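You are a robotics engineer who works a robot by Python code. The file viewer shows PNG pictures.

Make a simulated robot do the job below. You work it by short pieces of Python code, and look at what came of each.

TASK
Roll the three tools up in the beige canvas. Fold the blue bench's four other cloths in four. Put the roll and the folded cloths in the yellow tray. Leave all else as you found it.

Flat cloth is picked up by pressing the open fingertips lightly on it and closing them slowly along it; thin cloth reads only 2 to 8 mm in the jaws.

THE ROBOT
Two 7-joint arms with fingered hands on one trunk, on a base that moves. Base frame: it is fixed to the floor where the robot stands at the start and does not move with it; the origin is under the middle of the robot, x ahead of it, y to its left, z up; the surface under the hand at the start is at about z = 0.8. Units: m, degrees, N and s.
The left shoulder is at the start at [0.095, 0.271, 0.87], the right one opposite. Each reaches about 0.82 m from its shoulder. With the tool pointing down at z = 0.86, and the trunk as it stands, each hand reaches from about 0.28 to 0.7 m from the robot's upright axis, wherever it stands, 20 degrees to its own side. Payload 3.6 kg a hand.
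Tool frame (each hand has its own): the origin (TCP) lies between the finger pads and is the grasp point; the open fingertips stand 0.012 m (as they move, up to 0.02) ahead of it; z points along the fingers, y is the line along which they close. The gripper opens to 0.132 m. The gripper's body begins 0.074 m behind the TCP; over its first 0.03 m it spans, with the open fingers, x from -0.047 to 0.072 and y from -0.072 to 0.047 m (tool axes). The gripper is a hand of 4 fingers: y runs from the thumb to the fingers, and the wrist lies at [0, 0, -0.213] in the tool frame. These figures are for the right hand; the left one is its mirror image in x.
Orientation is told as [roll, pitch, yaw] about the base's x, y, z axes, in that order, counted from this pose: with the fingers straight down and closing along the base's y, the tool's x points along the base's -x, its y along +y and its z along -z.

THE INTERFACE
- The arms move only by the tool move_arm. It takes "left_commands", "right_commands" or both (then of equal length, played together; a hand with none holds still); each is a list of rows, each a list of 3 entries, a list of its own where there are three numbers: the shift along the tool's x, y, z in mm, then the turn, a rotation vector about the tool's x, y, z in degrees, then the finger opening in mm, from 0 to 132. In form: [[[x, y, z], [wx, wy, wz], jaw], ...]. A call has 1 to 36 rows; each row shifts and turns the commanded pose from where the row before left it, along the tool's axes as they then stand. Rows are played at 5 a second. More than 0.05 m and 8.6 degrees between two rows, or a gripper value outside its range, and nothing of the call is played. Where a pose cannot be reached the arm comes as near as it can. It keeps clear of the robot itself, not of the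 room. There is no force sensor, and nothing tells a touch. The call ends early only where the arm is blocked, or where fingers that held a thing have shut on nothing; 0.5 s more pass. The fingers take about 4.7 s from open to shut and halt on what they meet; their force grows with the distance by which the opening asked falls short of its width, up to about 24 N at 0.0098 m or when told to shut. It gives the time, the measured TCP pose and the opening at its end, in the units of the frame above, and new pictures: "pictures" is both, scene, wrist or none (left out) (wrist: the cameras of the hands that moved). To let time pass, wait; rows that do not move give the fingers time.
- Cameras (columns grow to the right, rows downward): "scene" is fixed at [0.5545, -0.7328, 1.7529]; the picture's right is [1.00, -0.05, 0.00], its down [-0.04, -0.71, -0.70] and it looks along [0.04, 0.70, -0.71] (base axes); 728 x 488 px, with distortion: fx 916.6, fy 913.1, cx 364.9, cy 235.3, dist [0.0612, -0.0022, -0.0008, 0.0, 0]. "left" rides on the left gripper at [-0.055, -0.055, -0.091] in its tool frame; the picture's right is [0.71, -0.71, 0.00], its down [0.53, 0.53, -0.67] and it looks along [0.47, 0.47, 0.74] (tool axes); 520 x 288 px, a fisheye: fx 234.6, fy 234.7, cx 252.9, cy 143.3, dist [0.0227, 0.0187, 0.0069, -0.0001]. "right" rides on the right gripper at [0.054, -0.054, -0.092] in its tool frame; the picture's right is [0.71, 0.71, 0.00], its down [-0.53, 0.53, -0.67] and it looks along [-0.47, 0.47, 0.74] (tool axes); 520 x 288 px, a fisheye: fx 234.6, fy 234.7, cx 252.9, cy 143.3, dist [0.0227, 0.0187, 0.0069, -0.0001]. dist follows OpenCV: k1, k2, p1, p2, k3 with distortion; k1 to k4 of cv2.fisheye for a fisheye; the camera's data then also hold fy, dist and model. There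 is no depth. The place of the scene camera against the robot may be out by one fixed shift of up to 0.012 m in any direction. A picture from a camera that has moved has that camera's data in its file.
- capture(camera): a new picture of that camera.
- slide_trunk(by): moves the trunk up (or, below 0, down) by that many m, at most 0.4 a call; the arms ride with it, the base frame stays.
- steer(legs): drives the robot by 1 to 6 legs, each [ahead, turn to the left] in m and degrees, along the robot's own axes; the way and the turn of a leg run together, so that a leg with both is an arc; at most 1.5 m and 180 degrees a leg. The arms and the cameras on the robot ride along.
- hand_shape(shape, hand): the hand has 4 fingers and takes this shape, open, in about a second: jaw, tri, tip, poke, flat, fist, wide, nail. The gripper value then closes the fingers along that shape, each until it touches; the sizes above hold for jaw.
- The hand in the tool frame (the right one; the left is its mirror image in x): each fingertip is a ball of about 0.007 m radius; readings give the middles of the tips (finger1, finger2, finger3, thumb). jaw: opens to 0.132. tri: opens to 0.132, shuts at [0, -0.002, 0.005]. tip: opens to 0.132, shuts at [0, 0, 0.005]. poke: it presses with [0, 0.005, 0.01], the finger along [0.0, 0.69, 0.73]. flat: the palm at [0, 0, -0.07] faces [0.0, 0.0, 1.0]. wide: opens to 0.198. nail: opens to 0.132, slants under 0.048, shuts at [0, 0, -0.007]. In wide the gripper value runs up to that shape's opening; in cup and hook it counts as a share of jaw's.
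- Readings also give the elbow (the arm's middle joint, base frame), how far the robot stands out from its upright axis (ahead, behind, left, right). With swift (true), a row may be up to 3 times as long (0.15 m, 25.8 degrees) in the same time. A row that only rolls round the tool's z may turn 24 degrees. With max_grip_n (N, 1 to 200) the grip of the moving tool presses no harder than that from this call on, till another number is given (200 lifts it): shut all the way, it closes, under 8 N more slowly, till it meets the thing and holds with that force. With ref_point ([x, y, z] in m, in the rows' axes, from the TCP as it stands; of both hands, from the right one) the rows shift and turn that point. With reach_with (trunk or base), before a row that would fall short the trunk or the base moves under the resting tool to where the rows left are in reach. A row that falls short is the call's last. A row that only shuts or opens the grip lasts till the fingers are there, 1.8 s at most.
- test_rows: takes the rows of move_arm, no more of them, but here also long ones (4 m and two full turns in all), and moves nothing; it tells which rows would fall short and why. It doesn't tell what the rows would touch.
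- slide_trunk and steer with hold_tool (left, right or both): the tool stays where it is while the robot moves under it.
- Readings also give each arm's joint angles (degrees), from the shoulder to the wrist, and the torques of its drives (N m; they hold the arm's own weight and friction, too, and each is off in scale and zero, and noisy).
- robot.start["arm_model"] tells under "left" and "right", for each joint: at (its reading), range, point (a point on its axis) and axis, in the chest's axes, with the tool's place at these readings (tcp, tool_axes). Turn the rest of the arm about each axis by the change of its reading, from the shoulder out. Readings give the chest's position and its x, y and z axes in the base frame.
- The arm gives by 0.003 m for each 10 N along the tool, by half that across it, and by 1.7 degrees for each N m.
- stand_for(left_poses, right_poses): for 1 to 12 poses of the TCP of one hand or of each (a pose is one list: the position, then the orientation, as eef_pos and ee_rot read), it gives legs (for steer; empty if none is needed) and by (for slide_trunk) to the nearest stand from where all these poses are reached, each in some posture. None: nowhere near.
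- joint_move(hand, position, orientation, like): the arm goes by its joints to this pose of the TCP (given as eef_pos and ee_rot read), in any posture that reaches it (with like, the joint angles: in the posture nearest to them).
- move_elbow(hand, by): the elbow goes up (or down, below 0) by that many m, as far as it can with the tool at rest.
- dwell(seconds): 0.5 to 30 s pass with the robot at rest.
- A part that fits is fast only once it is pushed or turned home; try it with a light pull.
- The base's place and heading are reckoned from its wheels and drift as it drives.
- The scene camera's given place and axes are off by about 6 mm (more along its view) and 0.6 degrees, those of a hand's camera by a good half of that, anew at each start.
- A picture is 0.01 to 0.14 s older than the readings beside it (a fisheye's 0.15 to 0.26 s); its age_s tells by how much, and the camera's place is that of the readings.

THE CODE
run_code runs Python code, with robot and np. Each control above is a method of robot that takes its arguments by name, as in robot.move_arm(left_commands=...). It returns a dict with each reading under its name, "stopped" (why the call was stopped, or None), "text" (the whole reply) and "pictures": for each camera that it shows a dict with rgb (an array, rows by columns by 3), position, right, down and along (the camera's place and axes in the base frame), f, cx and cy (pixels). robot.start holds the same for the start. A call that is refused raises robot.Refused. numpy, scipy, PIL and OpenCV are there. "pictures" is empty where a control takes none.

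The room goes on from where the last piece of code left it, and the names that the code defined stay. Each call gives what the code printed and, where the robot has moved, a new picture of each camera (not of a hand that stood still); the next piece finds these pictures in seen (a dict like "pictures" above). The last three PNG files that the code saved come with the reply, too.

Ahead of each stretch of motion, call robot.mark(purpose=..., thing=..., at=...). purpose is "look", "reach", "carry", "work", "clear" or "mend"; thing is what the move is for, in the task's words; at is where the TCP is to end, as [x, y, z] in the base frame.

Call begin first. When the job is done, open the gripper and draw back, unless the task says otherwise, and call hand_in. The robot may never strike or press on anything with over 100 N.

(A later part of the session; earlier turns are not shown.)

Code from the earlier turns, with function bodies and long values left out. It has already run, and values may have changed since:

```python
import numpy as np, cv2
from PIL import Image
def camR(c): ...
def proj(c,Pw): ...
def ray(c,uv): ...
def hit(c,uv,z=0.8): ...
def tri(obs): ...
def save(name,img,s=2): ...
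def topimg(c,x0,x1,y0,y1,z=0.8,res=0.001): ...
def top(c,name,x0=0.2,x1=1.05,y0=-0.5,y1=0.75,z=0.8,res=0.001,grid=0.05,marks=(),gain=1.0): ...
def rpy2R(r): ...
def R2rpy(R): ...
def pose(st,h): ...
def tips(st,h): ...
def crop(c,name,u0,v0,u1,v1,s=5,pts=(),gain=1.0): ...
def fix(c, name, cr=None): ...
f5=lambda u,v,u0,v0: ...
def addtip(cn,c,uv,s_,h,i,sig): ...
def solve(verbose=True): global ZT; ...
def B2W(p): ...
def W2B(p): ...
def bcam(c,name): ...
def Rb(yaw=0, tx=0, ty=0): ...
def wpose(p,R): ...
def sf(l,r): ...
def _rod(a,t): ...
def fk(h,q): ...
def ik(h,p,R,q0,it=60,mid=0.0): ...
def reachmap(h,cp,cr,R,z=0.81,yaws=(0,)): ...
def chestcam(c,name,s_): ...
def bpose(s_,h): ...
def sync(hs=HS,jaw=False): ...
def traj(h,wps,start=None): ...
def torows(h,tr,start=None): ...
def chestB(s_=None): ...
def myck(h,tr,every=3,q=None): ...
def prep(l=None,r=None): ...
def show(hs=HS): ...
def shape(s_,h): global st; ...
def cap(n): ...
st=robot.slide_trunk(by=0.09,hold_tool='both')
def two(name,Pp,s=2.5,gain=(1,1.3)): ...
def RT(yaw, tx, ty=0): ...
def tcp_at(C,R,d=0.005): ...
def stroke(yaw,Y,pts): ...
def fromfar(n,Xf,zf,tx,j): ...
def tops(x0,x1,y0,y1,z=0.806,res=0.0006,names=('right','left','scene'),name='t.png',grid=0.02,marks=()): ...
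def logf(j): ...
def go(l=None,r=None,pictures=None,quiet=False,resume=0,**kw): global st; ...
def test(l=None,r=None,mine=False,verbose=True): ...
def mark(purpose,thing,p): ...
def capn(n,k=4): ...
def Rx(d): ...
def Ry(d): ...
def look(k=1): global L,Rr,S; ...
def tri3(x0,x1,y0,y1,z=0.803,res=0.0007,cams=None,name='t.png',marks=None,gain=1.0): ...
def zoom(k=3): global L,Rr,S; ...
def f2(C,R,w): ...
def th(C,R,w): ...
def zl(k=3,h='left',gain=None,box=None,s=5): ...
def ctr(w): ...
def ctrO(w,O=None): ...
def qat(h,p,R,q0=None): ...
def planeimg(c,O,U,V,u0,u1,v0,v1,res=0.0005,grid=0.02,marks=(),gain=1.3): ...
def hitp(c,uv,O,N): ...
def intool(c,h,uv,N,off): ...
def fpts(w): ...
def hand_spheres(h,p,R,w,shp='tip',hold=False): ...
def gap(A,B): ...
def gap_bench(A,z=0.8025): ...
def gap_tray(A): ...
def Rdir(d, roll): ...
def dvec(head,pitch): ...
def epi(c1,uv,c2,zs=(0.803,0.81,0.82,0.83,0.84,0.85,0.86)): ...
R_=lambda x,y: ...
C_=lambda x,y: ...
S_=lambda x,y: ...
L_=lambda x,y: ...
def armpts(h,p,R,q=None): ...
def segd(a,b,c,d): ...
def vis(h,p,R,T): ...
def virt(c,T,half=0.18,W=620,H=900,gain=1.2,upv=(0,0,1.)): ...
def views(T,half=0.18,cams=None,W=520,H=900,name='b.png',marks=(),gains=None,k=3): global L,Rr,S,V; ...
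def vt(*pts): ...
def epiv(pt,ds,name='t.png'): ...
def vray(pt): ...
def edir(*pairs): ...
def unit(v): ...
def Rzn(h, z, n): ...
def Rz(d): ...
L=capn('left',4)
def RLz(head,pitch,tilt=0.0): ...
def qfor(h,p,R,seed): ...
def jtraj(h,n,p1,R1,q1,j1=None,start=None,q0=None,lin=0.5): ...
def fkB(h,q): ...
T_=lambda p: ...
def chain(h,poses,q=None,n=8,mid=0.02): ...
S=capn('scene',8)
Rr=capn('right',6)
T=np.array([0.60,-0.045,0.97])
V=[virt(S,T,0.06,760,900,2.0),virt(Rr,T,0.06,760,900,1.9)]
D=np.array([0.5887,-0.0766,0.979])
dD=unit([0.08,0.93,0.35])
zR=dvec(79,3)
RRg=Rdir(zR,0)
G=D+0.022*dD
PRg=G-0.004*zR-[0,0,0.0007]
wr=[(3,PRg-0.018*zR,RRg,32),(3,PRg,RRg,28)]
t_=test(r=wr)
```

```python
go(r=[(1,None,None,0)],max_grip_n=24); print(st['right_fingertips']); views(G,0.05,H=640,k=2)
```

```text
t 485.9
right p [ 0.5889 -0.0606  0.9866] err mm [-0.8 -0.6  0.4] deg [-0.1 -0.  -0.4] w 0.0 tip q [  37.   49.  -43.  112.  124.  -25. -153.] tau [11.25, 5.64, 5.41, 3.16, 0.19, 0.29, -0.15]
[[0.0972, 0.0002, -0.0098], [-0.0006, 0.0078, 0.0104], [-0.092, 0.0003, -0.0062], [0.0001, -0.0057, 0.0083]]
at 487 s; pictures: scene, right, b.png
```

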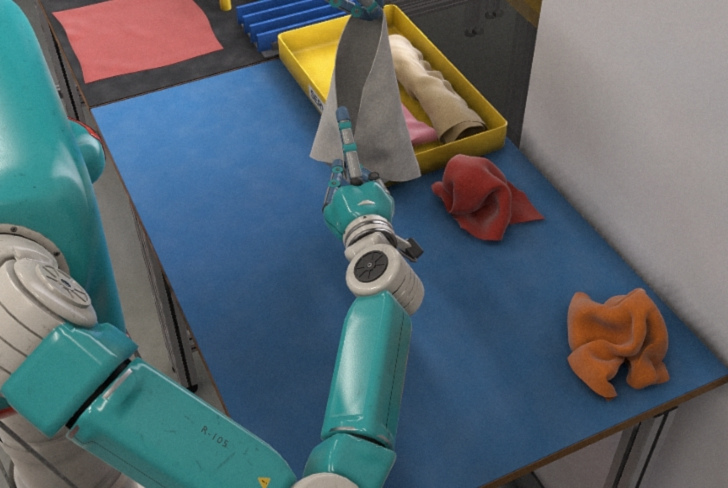

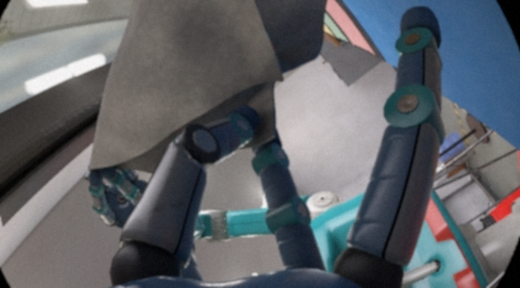

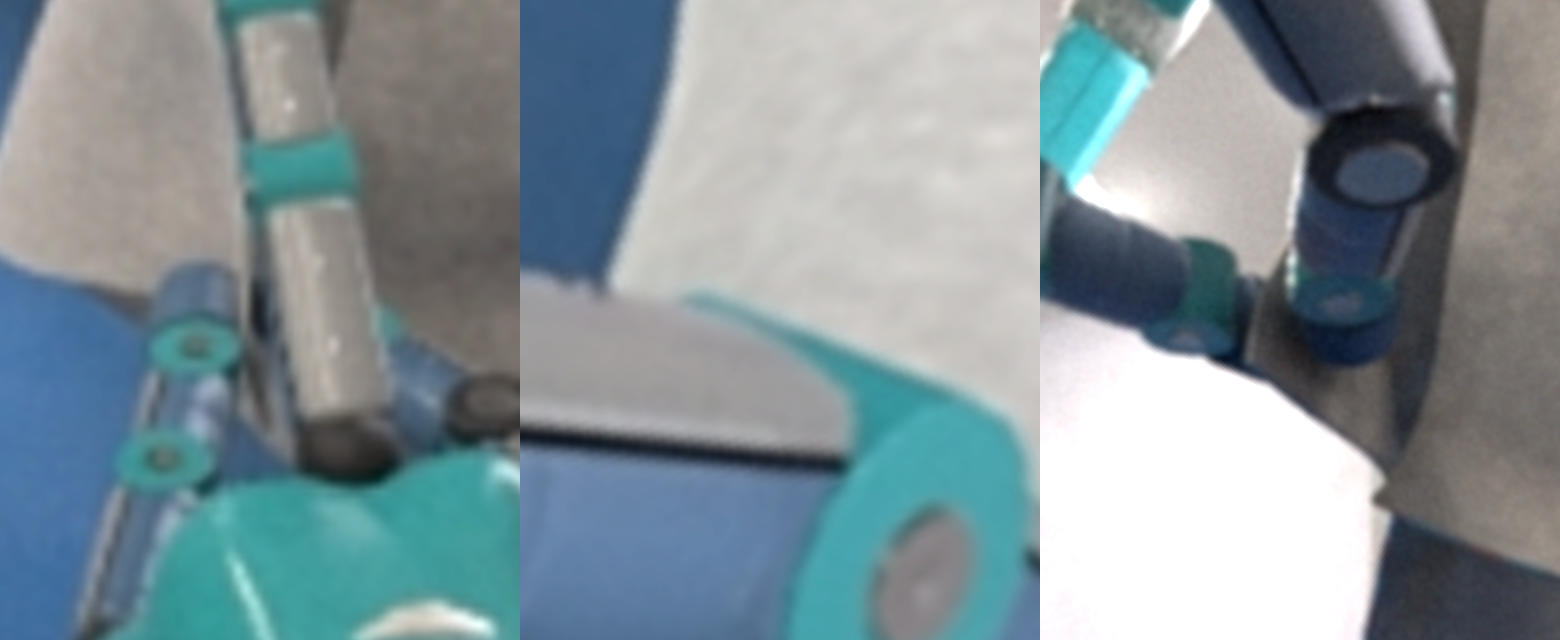

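```python
def gripd(tr): return [int(round(1000*np.linalg.norm((a[0]+0.007*a[1][:,2])-(b[0]+0.008*b[1][:,2])))) for a,b in zip(tr['left'],tr['right'])]
RLc=Rb(176,2,-22); RRc=Rb(92,4,22)
wl=[(9,(0.585,0.02,1.125),Rb(130,12,-24),None),(10,(0.505,0.02,1.06),RLc,None)]
wr=[(9,(0.55,-0.135,1.02),Rdir(dvec(80,36),0),None),(10,(0.50,-0.184,1.06),RRc,None)]
t_=test(l=wl,r=wr,mine=True); tr,n=prep(wl,wr); print(gripd(tr))
print([float(round(gap(hand_spheres('left',a[0],a[1],0,'jaw'),hand_spheres('right',b[0],b[1],0,'tip')),3)) for a,b in zip(tr['left'],tr['right'])])
```

```text
left rows 19 max step 12.4 mm 6.2 deg
l 0 [0.641 0.002 1.172] [ 153.   38. -129.   97.  -39.   32.   59.] elbow [0.34 0.27 1.43] 
l 3 [0.623 0.01  1.157] [ 142.   45. -114.   99.  -51.   44.   80.] elbow [0.38 0.31 1.4 ] 
l 6 [0.6   0.018 1.138] [ 133.   50. -104.  101.  -55.   50.   98.] elbow [0.4  0.35 1.37] 
l 9 [0.577 0.02  1.119] [127.  52. -99. 105. -55.  52. 115.] elbow [0.41 0.36 1.35] 
l 12 [0.549 0.02  1.096] [127.  52. -99. 110. -56.  51. 134.] elbow [0.42 0.36 1.35] 
l 15 [0.522 0.02  1.074] [ 129.   51. -103.  114.  -53.   47.  149.] elbow [0.41 0.36 1.36] 
l 18 [0.505 0.02  1.06 ] [ 133.   50. -110.  117.  -46.   42.  156.] elbow [0.4  0.35 1.37] 
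right rows 19 max step 11.9 mm 4.0 deg
r 0 [ 0.587 -0.065  0.988] [  36.   48.  -40.  113.  116.  -29. -144.] elbow [ 0.36 -0.49  0.97] 
r 3 [ 0.575 -0.09   0.999] [  38.   54.  -35.  118.  104.  -38. -126.] elbow [ 0.36 -0.51  1.  ] 
r 6 [ 0.56  -0.119  1.012] [  43.   60.  -33.  123.  100.  -49. -115.] elbow [ 0.36 -0.53  1.04] 
r 9 [ 0.545 -0.141  1.024] [  48.   64.  -32.  125.  101.  -60. -109.] elbow [ 0.37 -0.54  1.07] 
r 12 [ 0.528 -0.159  1.038] [  56.   67.  -33.  127.  103.  -70. -107.] elbow [ 0.38 -0.54  1.1 ] 
r 15 [ 0.511 -0.174  1.051] [  65.   69.  -36.  128.  106.  -79. -105.] elbow [ 0.39 -0.53  1.14] 
r 18 [ 0.5   -0.184  1.06 ] [  73.   70.  -42.  128.  108.  -84. -105.] elbow [ 0.4  -0.52  1.17] 
every row is in reach
left fingertips at the last pose, as now bent (base frame): [[0.456, 0.203, 1.053], [0.464, 0.2, 1.056], [0.47, 0.208, 1.054], [0.46, 0.212, 1.053]]
right fingertips at the last pose, as now bent (base frame): [[0.565, -0.056, 1.03], [0.527, 0.018, 1.052], [0.499, 0.088, 1.092], [0.538, 0.022, 1.053]]
[195, 192, 188, 185, 183, 182, 182, 183, 182, 182, 181, 181, 182, 184, 187, 190, 193, 196, 198]
[0.101, 0.097, 0.094, 0.092, 0.091, 0.091, 0.092, 0.092, 0.092, 0.091, 0.088, 0.085, 0.082, 0.08, 0.079, 0.078, 0.079, 0.079, 0.08]
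at 487 s; pictures: scene
```

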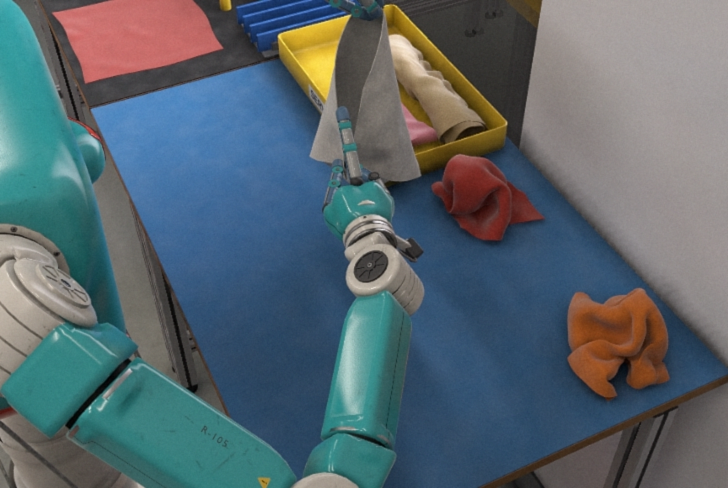

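```python
mark('work','grey cloth',(0.50,-0.184,1.06))
go(l=wl,r=wr); views((0.50,-0.08,0.95),0.17,k=2)
```

```text
t 491.0
left p [0.5046 0.0208 1.0604] err mm [-0.4  0.8  0.4] deg [ 0.2 -0.3  0. ] w 0.0 jaw q [ 152.   40. -132.  117.  -11.   32.  126.] tau [10.33, 3.15, 2.3, -4.6, 0.09, -0.13, 0.11]
right p [ 0.4993 -0.1847  1.0608] err mm [-0.7 -0.7  0.8] deg [ 0.1 -0.1 -0.4] w 0.0 tip q [  86.   77.  -57.  129.  112.  -74. -108.] tau [10.9, 4.37, 5.02, -0.97, 0.03, 0.2, -0.19]
at 492 s; pictures: scene, right, left, b.png
```

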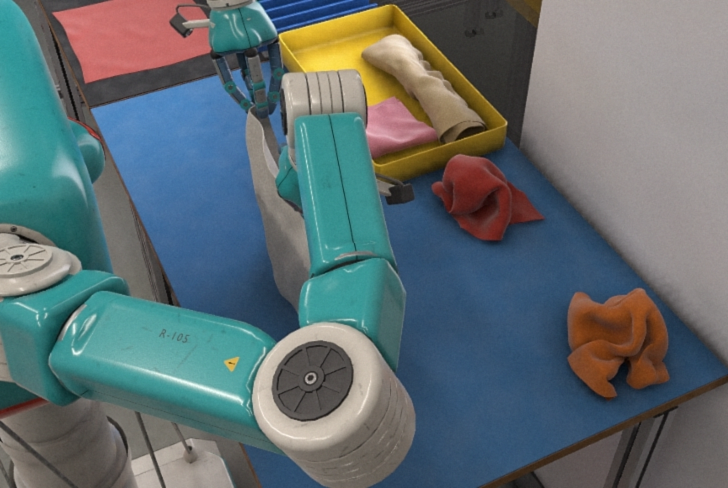

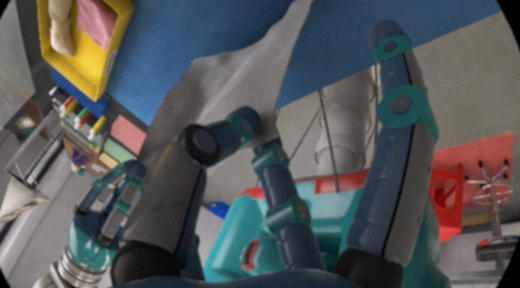

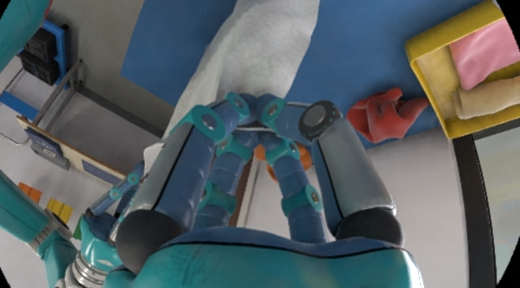

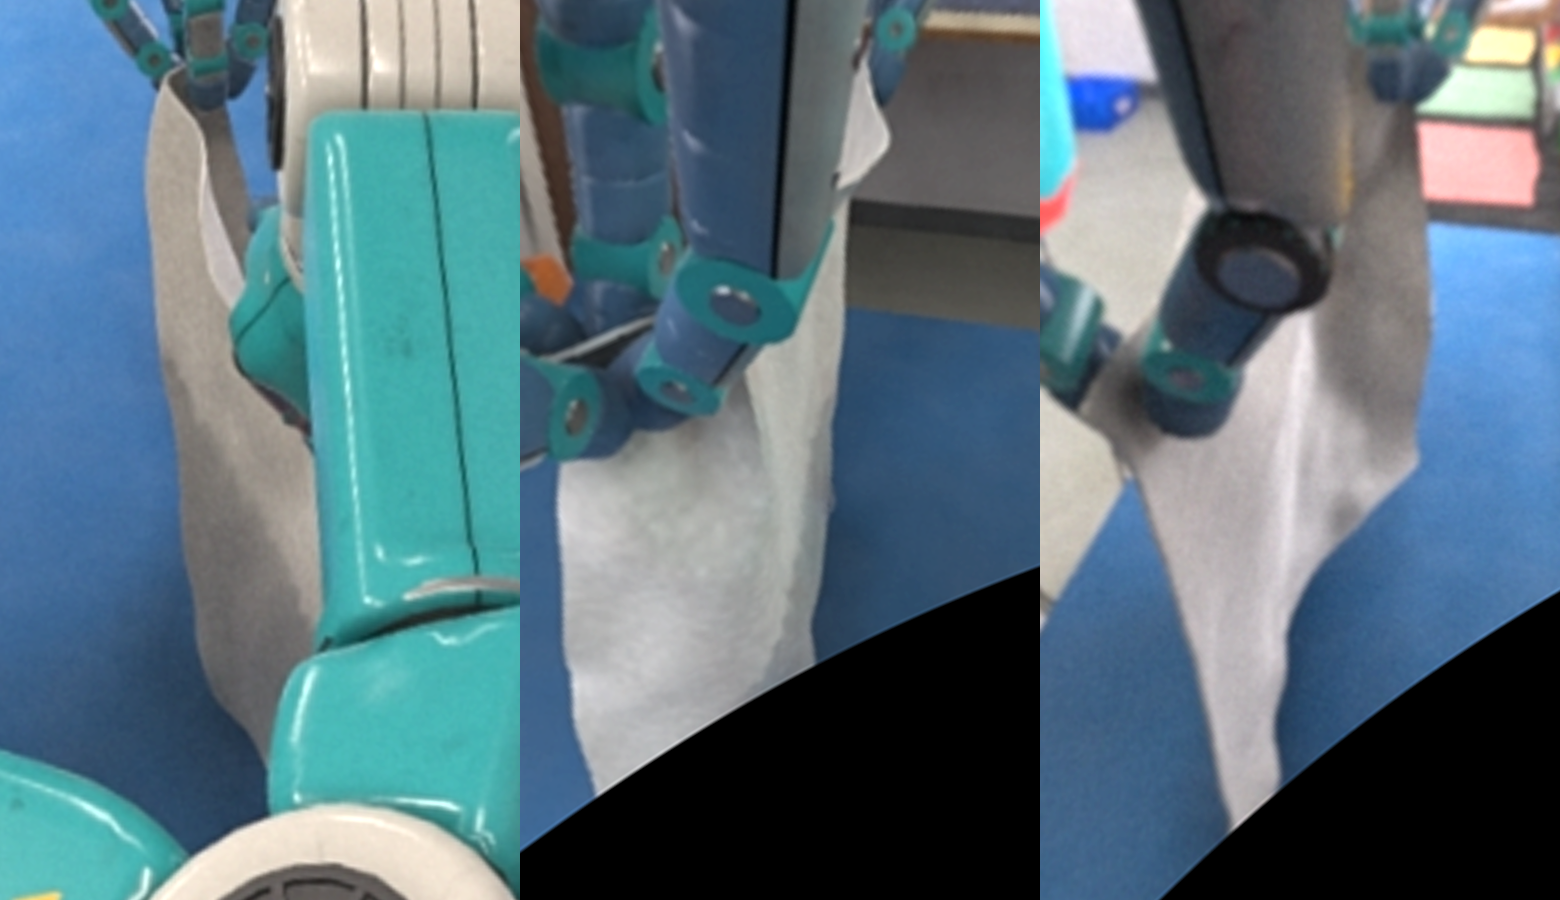

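```python
P0,r_=vray((1418,465))
for Y in (0.0,0.02,0.035): print(P0+r_*(Y-P0[1])/r_[1])
P0,r_=vray((1232,825)); 
for X in (0.48,0.49,0.50,0.51): print('side edge',P0+r_*(X-P0[0])/r_[0])
epiv((1418,465),np.arange(0.36,0.48,0.015))
```

```text
[0.5426 0.     0.8781]
[0.5421 0.02   0.8594]
[0.5418 0.035  0.8454]
side edge [ 0.48   -0.1452  0.7361]
side edge [ 0.49   -0.163   0.7934]
side edge [ 0.5    -0.1808  0.8507]
side edge [ 0.51   -0.1986  0.9079]
0 [ 0.543 -0.004  0.881]
1 [0.542 0.007 0.871]
2 [0.542 0.018 0.861]
3 [0.542 0.029 0.851]
4 [0.542 0.04  0.841]
5 [0.541 0.051 0.83 ]
6 [0.541 0.062 0.82 ]
7 [0.541 0.073 0.81 ]
at 492 s; pictures: t.png
```

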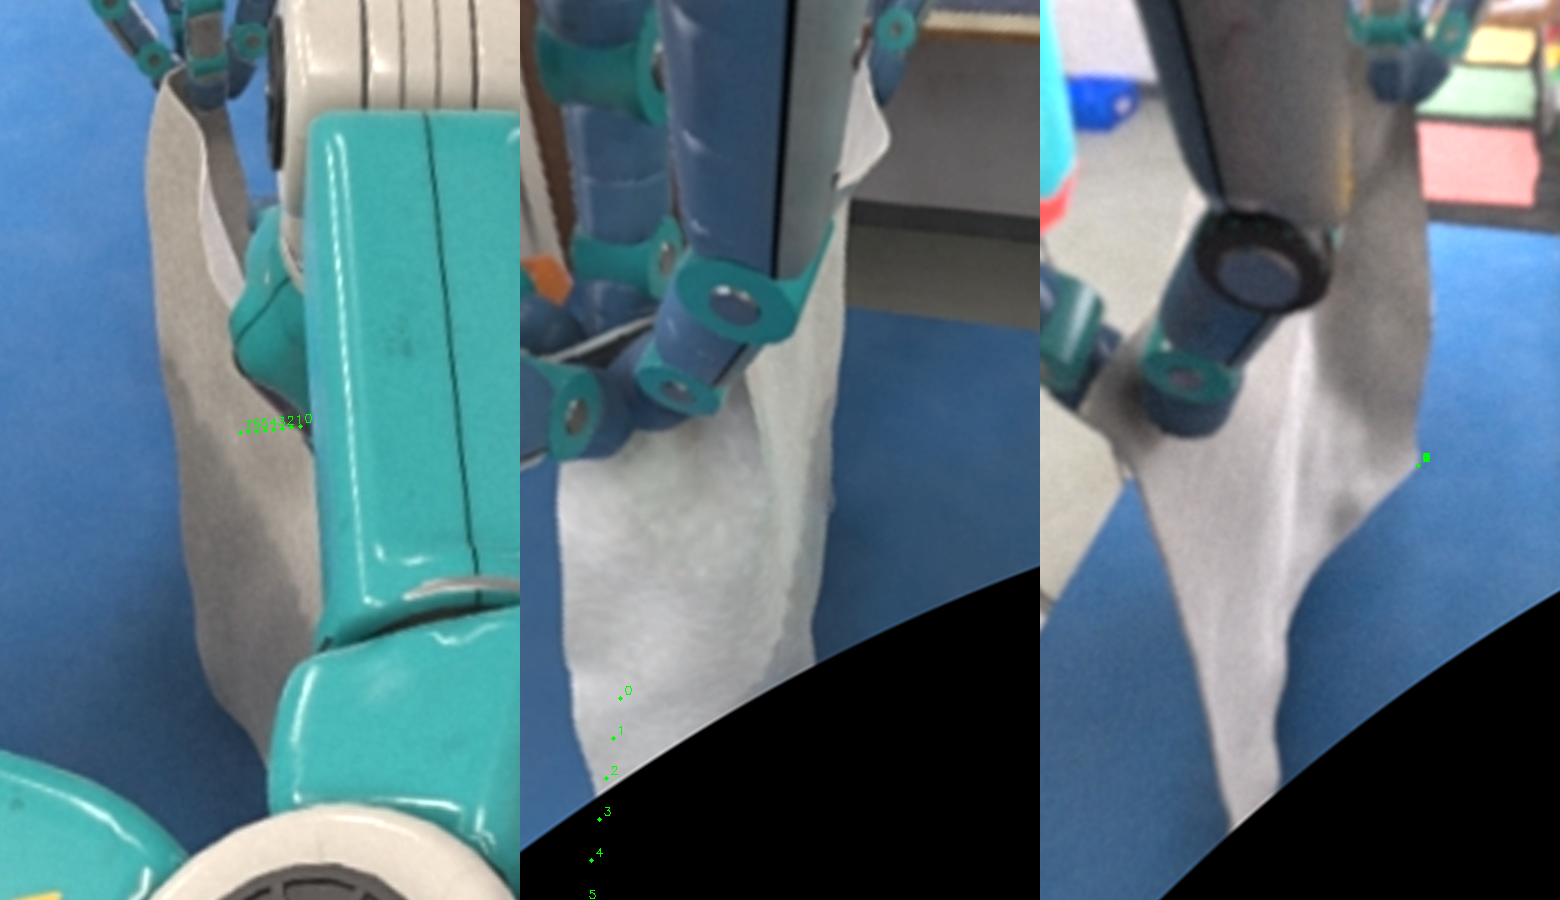

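```python
RLd=Rb(190,0,-22); RRd=Rb(90,0,22)
wl=[(4,(0.482,0.017,1.025),Rb(188,0,-22),None),(5,(0.515,0.015,0.985),RLd,None),(6,(0.595,0.013,0.935),Rb(190,-5,-22),None),(6,(0.668,0.012,0.905),Rb(190,-8,-22),None)]
wr=[(4,(0.497,-0.188,1.025),RRd,None),(5,(0.522,-0.191,0.985),RRd,None),(6,(0.595,-0.193,0.935),Rb(90,-5,22),None),(6,(0.668,-0.194,0.905),Rb(90,-8,22),None)]
t_=test(l=wl,r=wr,mine=True); tr,n=prep(wl,wr); print(gripd(tr))
print([float(round(gap_tray(hand_spheres('left',a[0],a[1],0,'jaw')),3)) for a in tr['left']][-4:],gap_bench(hand_spheres('right',tr['right'][-1][0],tr['right'][-1][1],0,'tip')))
```

```text
left rows 21 max step 17.2 mm 3.6 deg
l 0 [0.5   0.019 1.054] [ 150.   40. -131.  117.  -13.   30.  130.] elbow [0.36 0.29 1.42] 
l 3 [0.482 0.017 1.025] [ 148.   38. -131.  121.  -11.   25.  138.] elbow [0.36 0.27 1.42] 
l 6 [0.497 0.016 1.001] [ 145.   35. -133.  119.  -10.   23.  136.] elbow [0.38 0.26 1.4 ] 
l 9 [0.525 0.015 0.976] [ 139.   33. -133.  113.  -10.   24.  133.] elbow [0.41 0.26 1.38] 
l 12 [0.567 0.014 0.95 ] [ 130.   31. -131.  101.  -13.   30.  132.] elbow [0.44 0.26 1.34] 
l 15 [0.609 0.013 0.929] [ 120.   30. -127.   88.  -18.   39.  132.] elbow [0.47 0.27 1.29] 
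l 18 [0.65  0.012 0.912] [ 111.   27. -121.   73.  -24.   49.  132.] elbow [0.49 0.27 1.25] 
l 20 [0.668 0.012 0.905] [ 106.   26. -116.   65.  -28.   54.  132.] elbow [0.5  0.26 1.22] 
right rows 21 max step 16.3 mm 1.4 deg
r 0 [ 0.499 -0.185  1.054] [  84.   76.  -58.  129.  112.  -74. -108.] elbow [ 0.38 -0.53  1.21] 
r 3 [ 0.497 -0.188  1.025] [  80.   75.  -59.  129.  111.  -73. -108.] elbow [ 0.38 -0.53  1.2 ] 
r 6 [ 0.508 -0.19   1.001] [  77.   74.  -60.  127.  107.  -72. -110.] elbow [ 0.39 -0.53  1.18] 
r 9 [ 0.531 -0.191  0.976] [  74.   71.  -61.  122.  104.  -71. -114.] elbow [ 0.4  -0.53  1.16] 
r 12 [ 0.568 -0.192  0.95 ] [  72.   65.  -63.  111.  104.  -73. -121.] elbow [ 0.42 -0.51  1.14] 
r 15 [ 0.608 -0.193  0.929] [  71.   59.  -63.   99.  105.  -76. -128.] elbow [ 0.43 -0.49  1.12] 
r 18 [ 0.65  -0.194  0.912] [  71.   52.  -63.   84.  104.  -80. -136.] elbow [ 0.45 -0.46  1.11] 
r 20 [ 0.668 -0.194  0.905] [  72.   49.  -62.   77.  104.  -82. -140.] elbow [ 0.46 -0.44  1.1 ] 
every row is in reach
left fingertips at the last pose, as now bent (base frame): [[0.61, 0.256, 0.901], [0.619, 0.254, 0.901], [0.622, 0.262, 0.898], [0.612, 0.265, 0.899]]
right fingertips at the last pose, as now bent (base frame): [[0.715, 0.006, 0.874], [0.685, 0.071, 0.897], [0.666, 0.141, 0.934], [0.697, 0.075, 0.899]]
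[199, 199, 200, 200, 200, 200, 200, 200, 201, 201, 200, 200, 200, 200, 200, 200, 200, 200, 200, 200, 200]
[0.079, 0.07, 0.062, 0.057] 0.06791487194641455
at 492 s; pictures: scene
```

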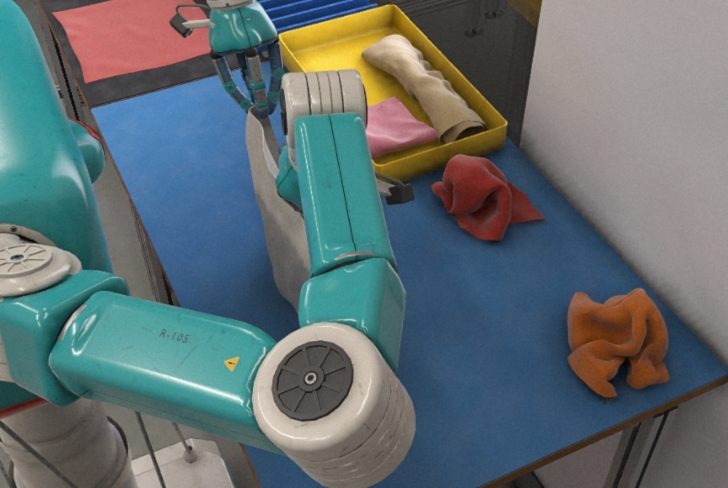

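```python
mark('work','grey cloth',(0.668,-0.194,0.905))
go(l=wl,r=wr); look(2); tri3(0.44,0.72,-0.26,0.08,z=0.803,res=0.00055,gain=1.2)
```

```text
t 496.8
left p [0.669  0.0124 0.9067] err mm [1.  0.4 1.7] deg [ 0.1 -0.4  0.1] w 0.0 jaw q [ 113.   22. -129.   66.  -11.   51.  123.] tau [16.91, 5.0, 2.76, -3.83, 0.18, -0.05, 0.1]
right p [ 0.6676 -0.1939  0.9063] err mm [-0.4  0.1  1.3] deg [-0.  -0.1 -0. ] w 0.0 tip q [  76.   50.  -69.   78.  109.  -78. -140.] tau [15.42, 5.72, 5.54, 1.08, 0.04, 0.17, -0.05]
at 497 s; pictures: scene, right, left, b.png, t.png
```

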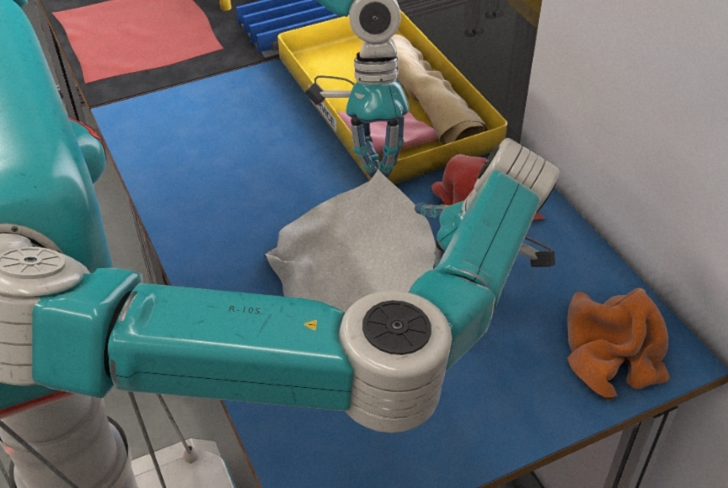

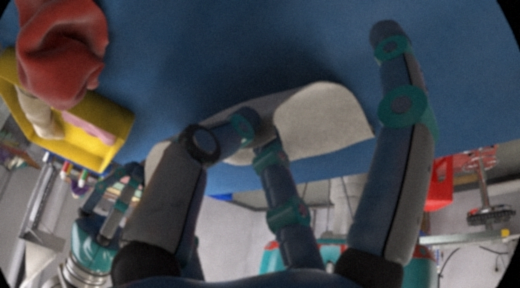

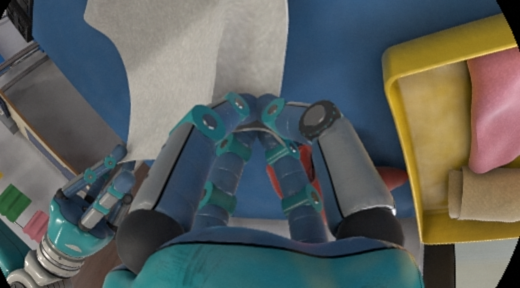

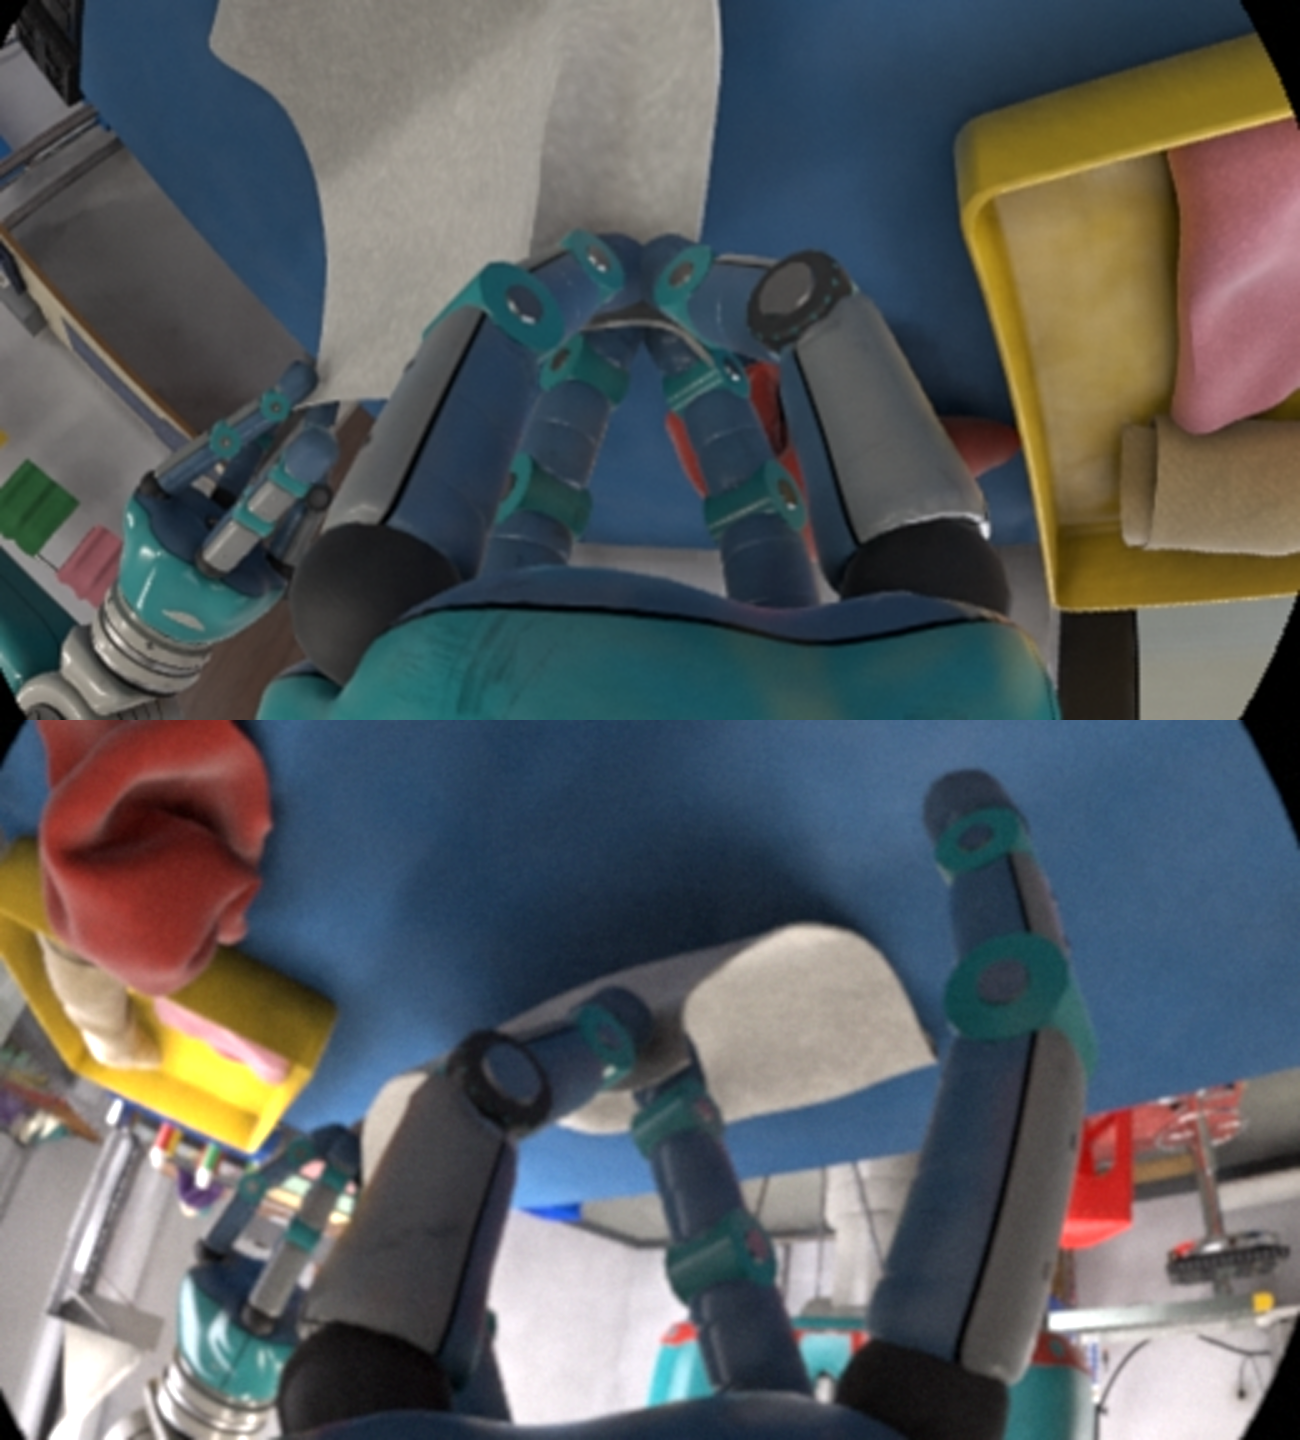

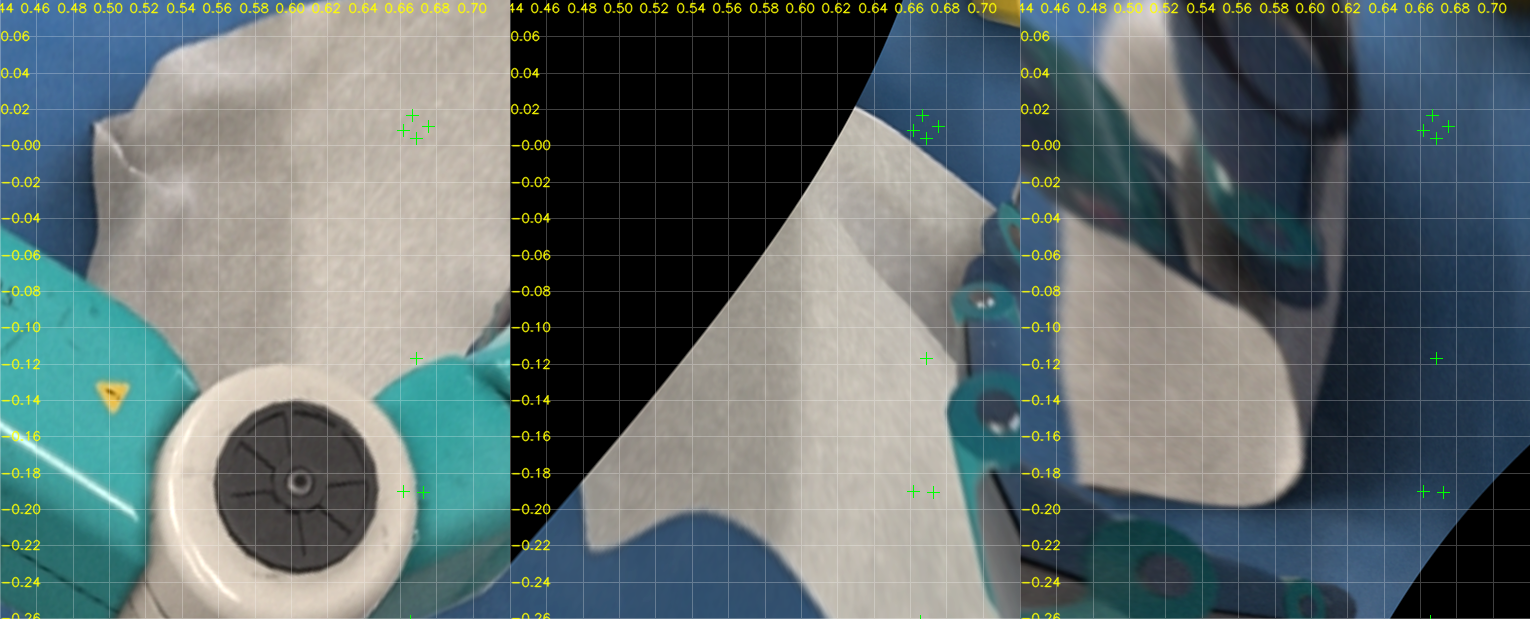

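```python
S=capn('scene',6); crop(S,'b.png',250,170,400,310,8,gain=1.25)
print(tri([(L,(210/2.5,45/2.5)),(Rr,(937/2.5,(1060-720)/2.5))]))
```

```text
(array([ 0.4959, -0.1951,  0.8176]), [0.00022935127871015007, 0.00023293462609589246])
at 497 s; pictures: b.png
```

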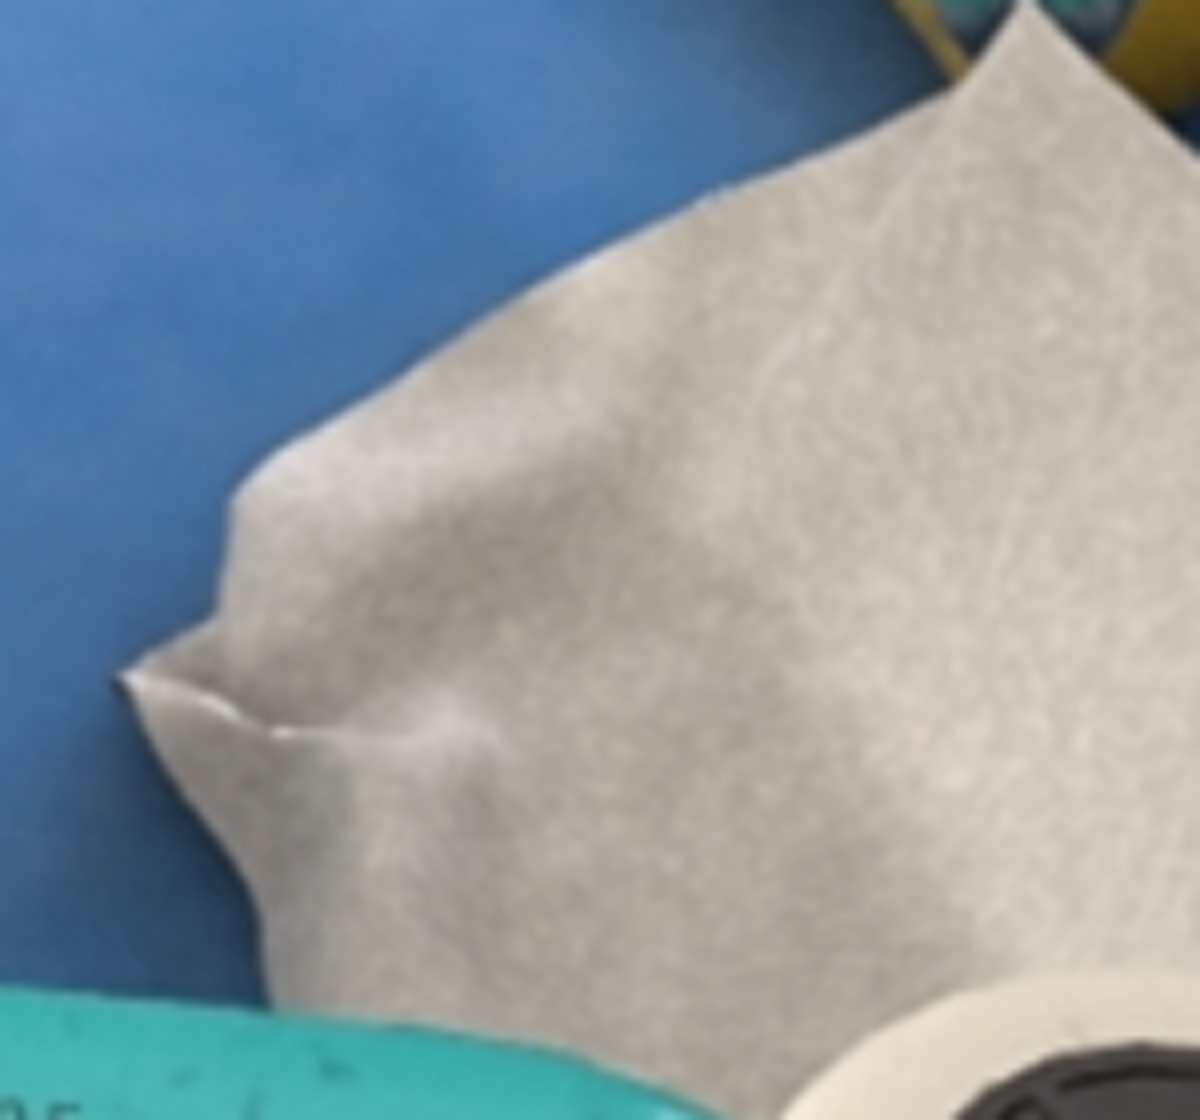

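```python
wl=[(8,(0.728,-0.003,0.915),Rb(190,-2,-22),None)]; wr=[(8,(0.728,-0.209,0.915),Rb(90,-4,22),None)]
t_=test(l=wl,r=wr); assert 'every row is in reach' in t_
tr,n=prep(wl,wr); print(gripd(tr),[float(round(gap_tray(hand_spheres('left',a[0],a[1],0,'jaw')),3)) for a in tr['left']])
mark('work','grey cloth',(0.728,-0.209,0.915))
go(l=wl,r=wr); look(2); S=capn('scene',4); crop(S,'b.png',270,160,450,320,7,gain=1.25); tri3(0.48,0.76,-0.27,0.07,z=0.803,res=0.00055,gain=1.2)
```

```text
left rows 8 max step 9.9 mm 0.8 deg
right rows 8 max step 9.9 mm 0.6 deg
every row is in reach
left fingertips at the last pose, as now bent (base frame): [[0.672, 0.264, 0.911], [0.68, 0.262, 0.911], [0.684, 0.271, 0.909], [0.674, 0.273, 0.909]]
right fingertips at the last pose, as now bent (base frame): [[0.778, 0.015, 0.884], [0.747, 0.08, 0.907], [0.726, 0.15, 0.945], [0.758, 0.083, 0.909]]
[200, 200, 200, 200, 200, 200, 200, 200] [0.057, 0.057, 0.059, 0.061, 0.063, 0.065, 0.067, 0.068]
t 498.9
left p [ 0.7284 -0.003   0.9173] err mm [0.4 0.  2.3] deg [ 0.2 -0.1 -0.2] w 0.0 jaw q [ 107.   16. -125.   45.  -17.   59.  123.] tau [16.96, 5.16, 2.39, -4.18, 0.17, -0.17, 0.08]
right p [ 0.7276 -0.2097  0.917 ] err mm [-0.4 -0.7  2. ] deg [-0.1 -0.1 -0.1] w 0.0 tip q [  79.   45.  -69.   61.  109.  -80. -150.] tau [16.86, 6.53, 4.91, 1.13, 0.1, 0.18, -0.11]
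at 499 s; pictures: scene, right, left, b.png, t.png
```

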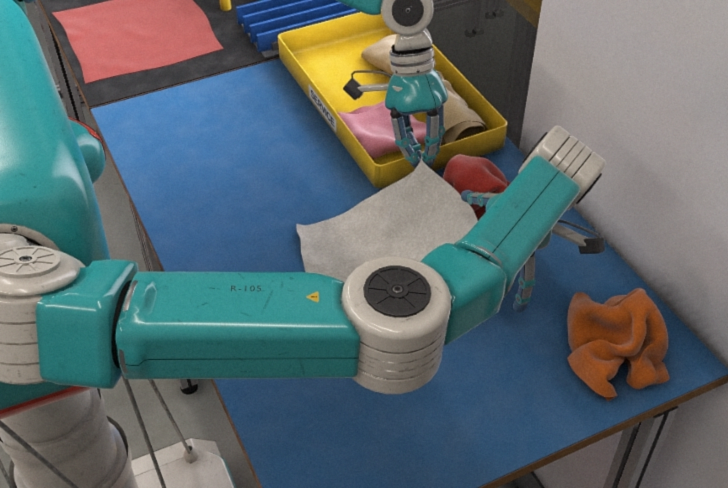

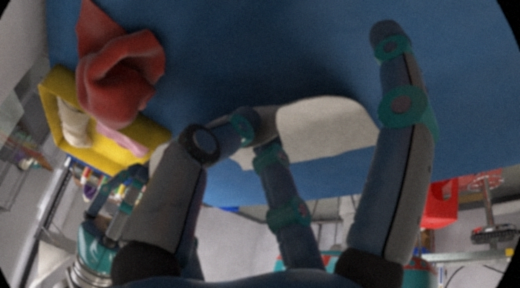

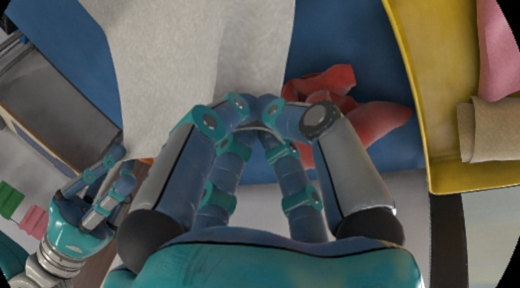

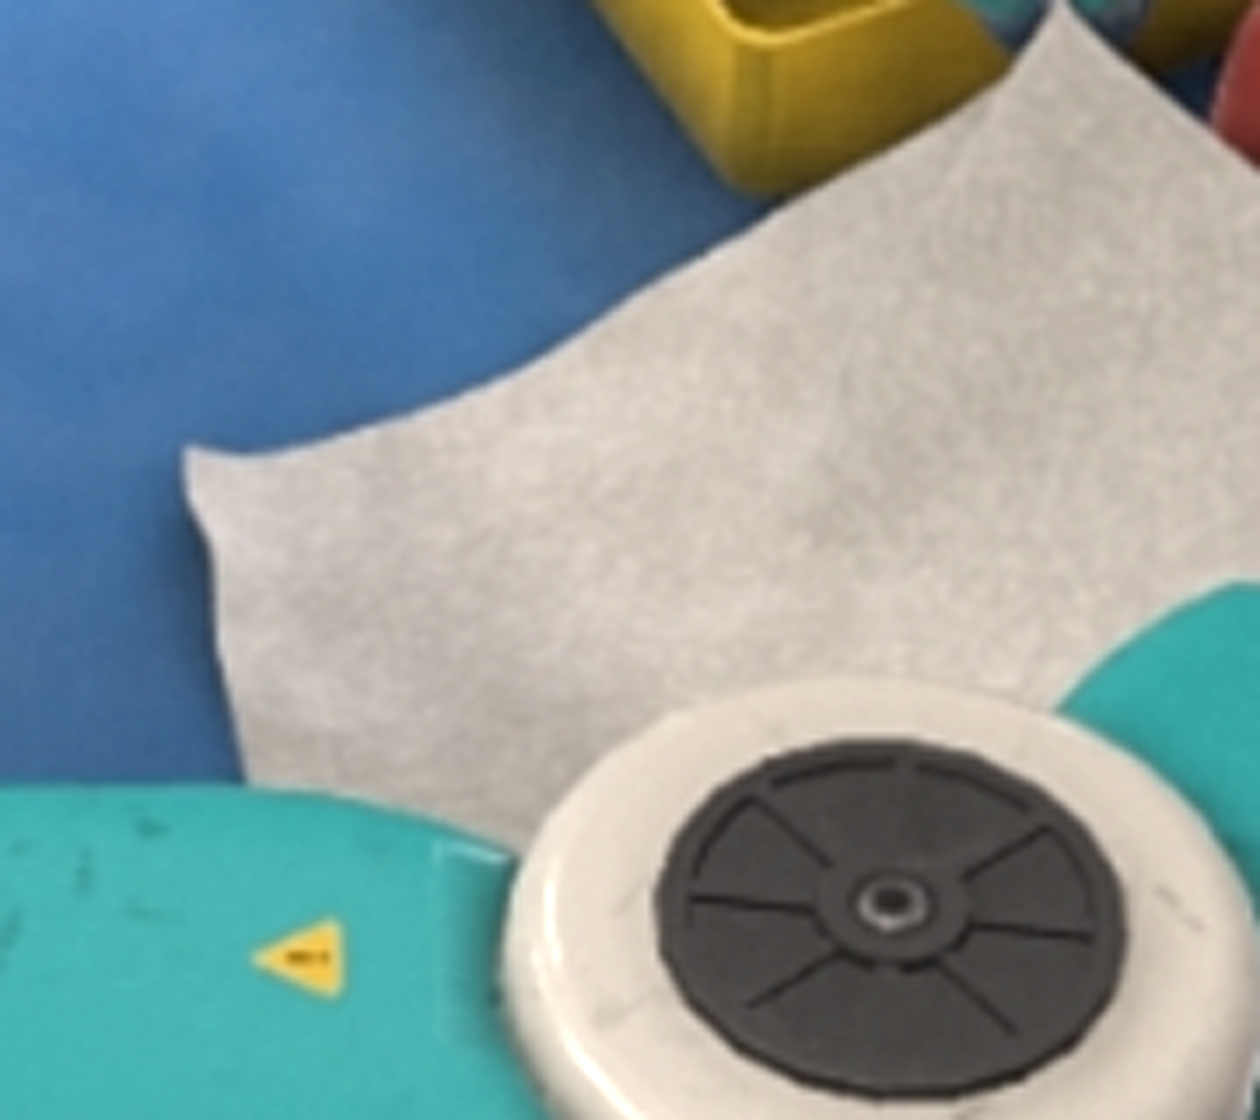

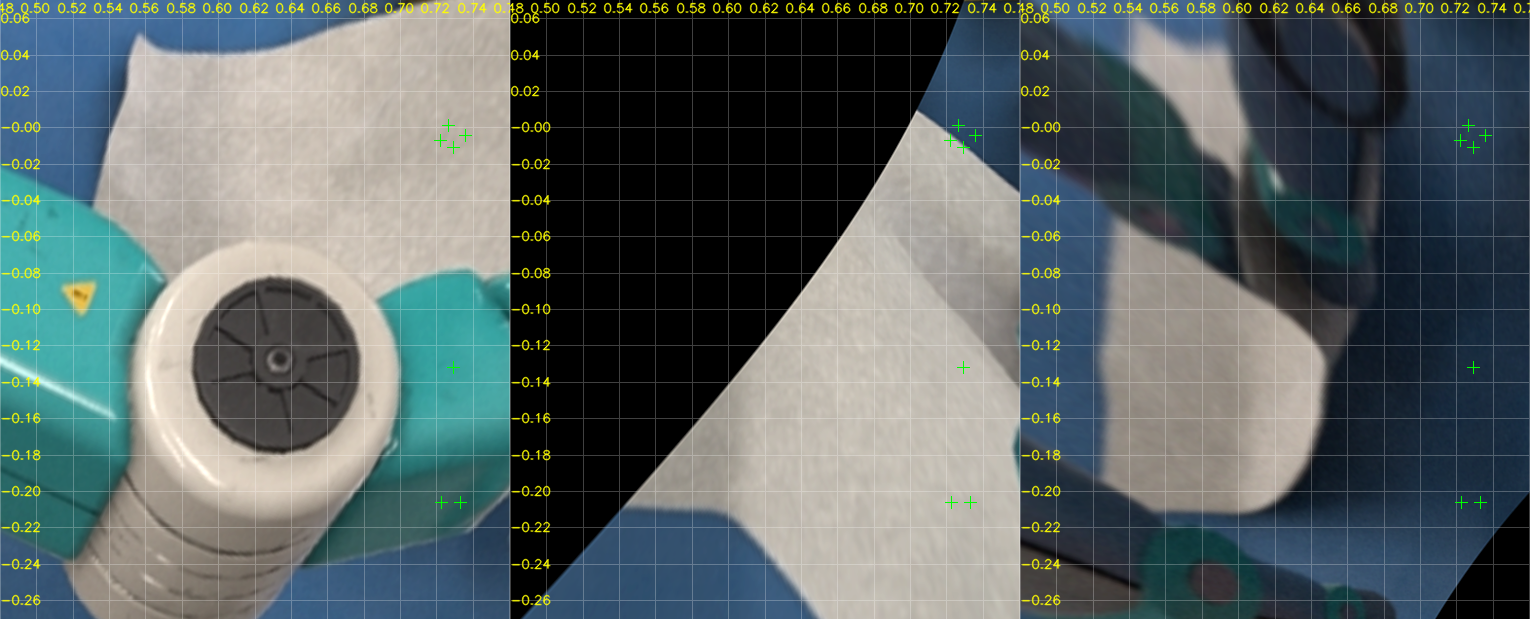

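```python
RLe=Rb(180,18,-18); RRe=Rz(16)@Rb(90,34,0)
wl=[(5,(0.668,0.008,0.917),Rb(188,2,-22),None),(4,(0.617,0.018,0.888),Rb(184,10,-20),None),(4,(0.581,0.023,0.853),Rb(181,16,-18),None),(3,(0.569,0.024,0.831),RLe,None)]
wr=[(5,(0.663,-0.201,0.917),Rb(92,6,21),None),(4,(0.606,-0.192,0.888),Rb(98,19,16),None),(4,(0.564,-0.187,0.854),Rb(104,29,11),None),(3,(0.549,-0.186,0.833),RRe,None)]
t_=test(l=wl,r=wr,mine=True); tr,n=prep(wl,wr); print(gripd(tr))
print([float(round(gap_bench(hand_spheres('right',a[0],a[1],0,'tip')),3)) for a in tr['right']][-5:],gap_bench(hand_spheres('right',(0.549,-0.186,0.833),RRe,28,'tip')),gap_bench(hand_spheres('left',(0.569,0.024,0.831),RLe,30,'jaw')))
```

```text
left rows 16 max step 16.3 mm 2.6 deg
l 0 [ 0.72  -0.002  0.915] [ 107.   19. -122.   51.  -22.   55.  126.] elbow [0.5  0.23 1.21] 
l 3 [0.681 0.006 0.917] [ 111.   27. -119.   72.  -32.   44.  135.] elbow [0.49 0.26 1.24] 
l 6 [0.642 0.013 0.906] [ 117.   29. -125.   90.  -38.   28.  142.] elbow [0.48 0.27 1.28] 
l 9 [0.606 0.02  0.88 ] [ 127.   21. -139.  102.  -32.    8.  142.] elbow [0.46 0.22 1.31] 
l 12 [0.581 0.023 0.853] [ 131.   13. -145.  109.  -12.   -6.  126.] elbow [0.44 0.17 1.31] 
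l 15 [0.569 0.024 0.831] [ 127.   12. -144.  112.    5.  -14.  108.] elbow [0.45 0.17 1.3 ] 
right rows 16 max step 17.6 mm 4.2 deg
r 0 [ 0.719 -0.208  0.915] [  77.   47.  -68.   66.  106.  -78. -148.] elbow [ 0.47 -0.43  1.12] 
r 3 [ 0.677 -0.203  0.917] [  72.   55.  -65.   88.   98.  -72. -136.] elbow [ 0.45 -0.47  1.12] 
r 6 [ 0.634 -0.196  0.906] [  70.   62.  -67.  108.   84.  -64. -123.] elbow [ 0.42 -0.5   1.12] 
r 9 [ 0.594 -0.19   0.88 ] [  68.   64.  -73.  124.   62.  -63. -109.] elbow [ 0.41 -0.51  1.12] 
r 12 [ 0.564 -0.187  0.854] [ 65.  61. -79. 133.  42. -69. -99.] elbow [ 0.42 -0.51  1.1 ] 
r 15 [ 0.549 -0.186  0.833] [ 62.  59. -83. 135.  30. -73. -96.] elbow [ 0.42 -0.5   1.08] 
every row is in reach
left fingertips at the last pose, as now bent (base frame): [[0.517, 0.232, 0.824], [0.524, 0.229, 0.827], [0.529, 0.238, 0.827], [0.519, 0.241, 0.825]]
right fingertips at the last pose, as now bent (base frame): [[0.627, -0.025, 0.83], [0.58, 0.034, 0.822], [0.528, 0.099, 0.833], [0.586, 0.038, 0.831]]
[201, 201, 202, 203, 204, 204, 205, 205, 206, 206, 206, 207, 207, 207, 207, 207]
[0.047, 0.039, 0.03, 0.022, 0.017] 0.00844219184870143 0.01105820341178676
at 499 s; pictures: scene
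```

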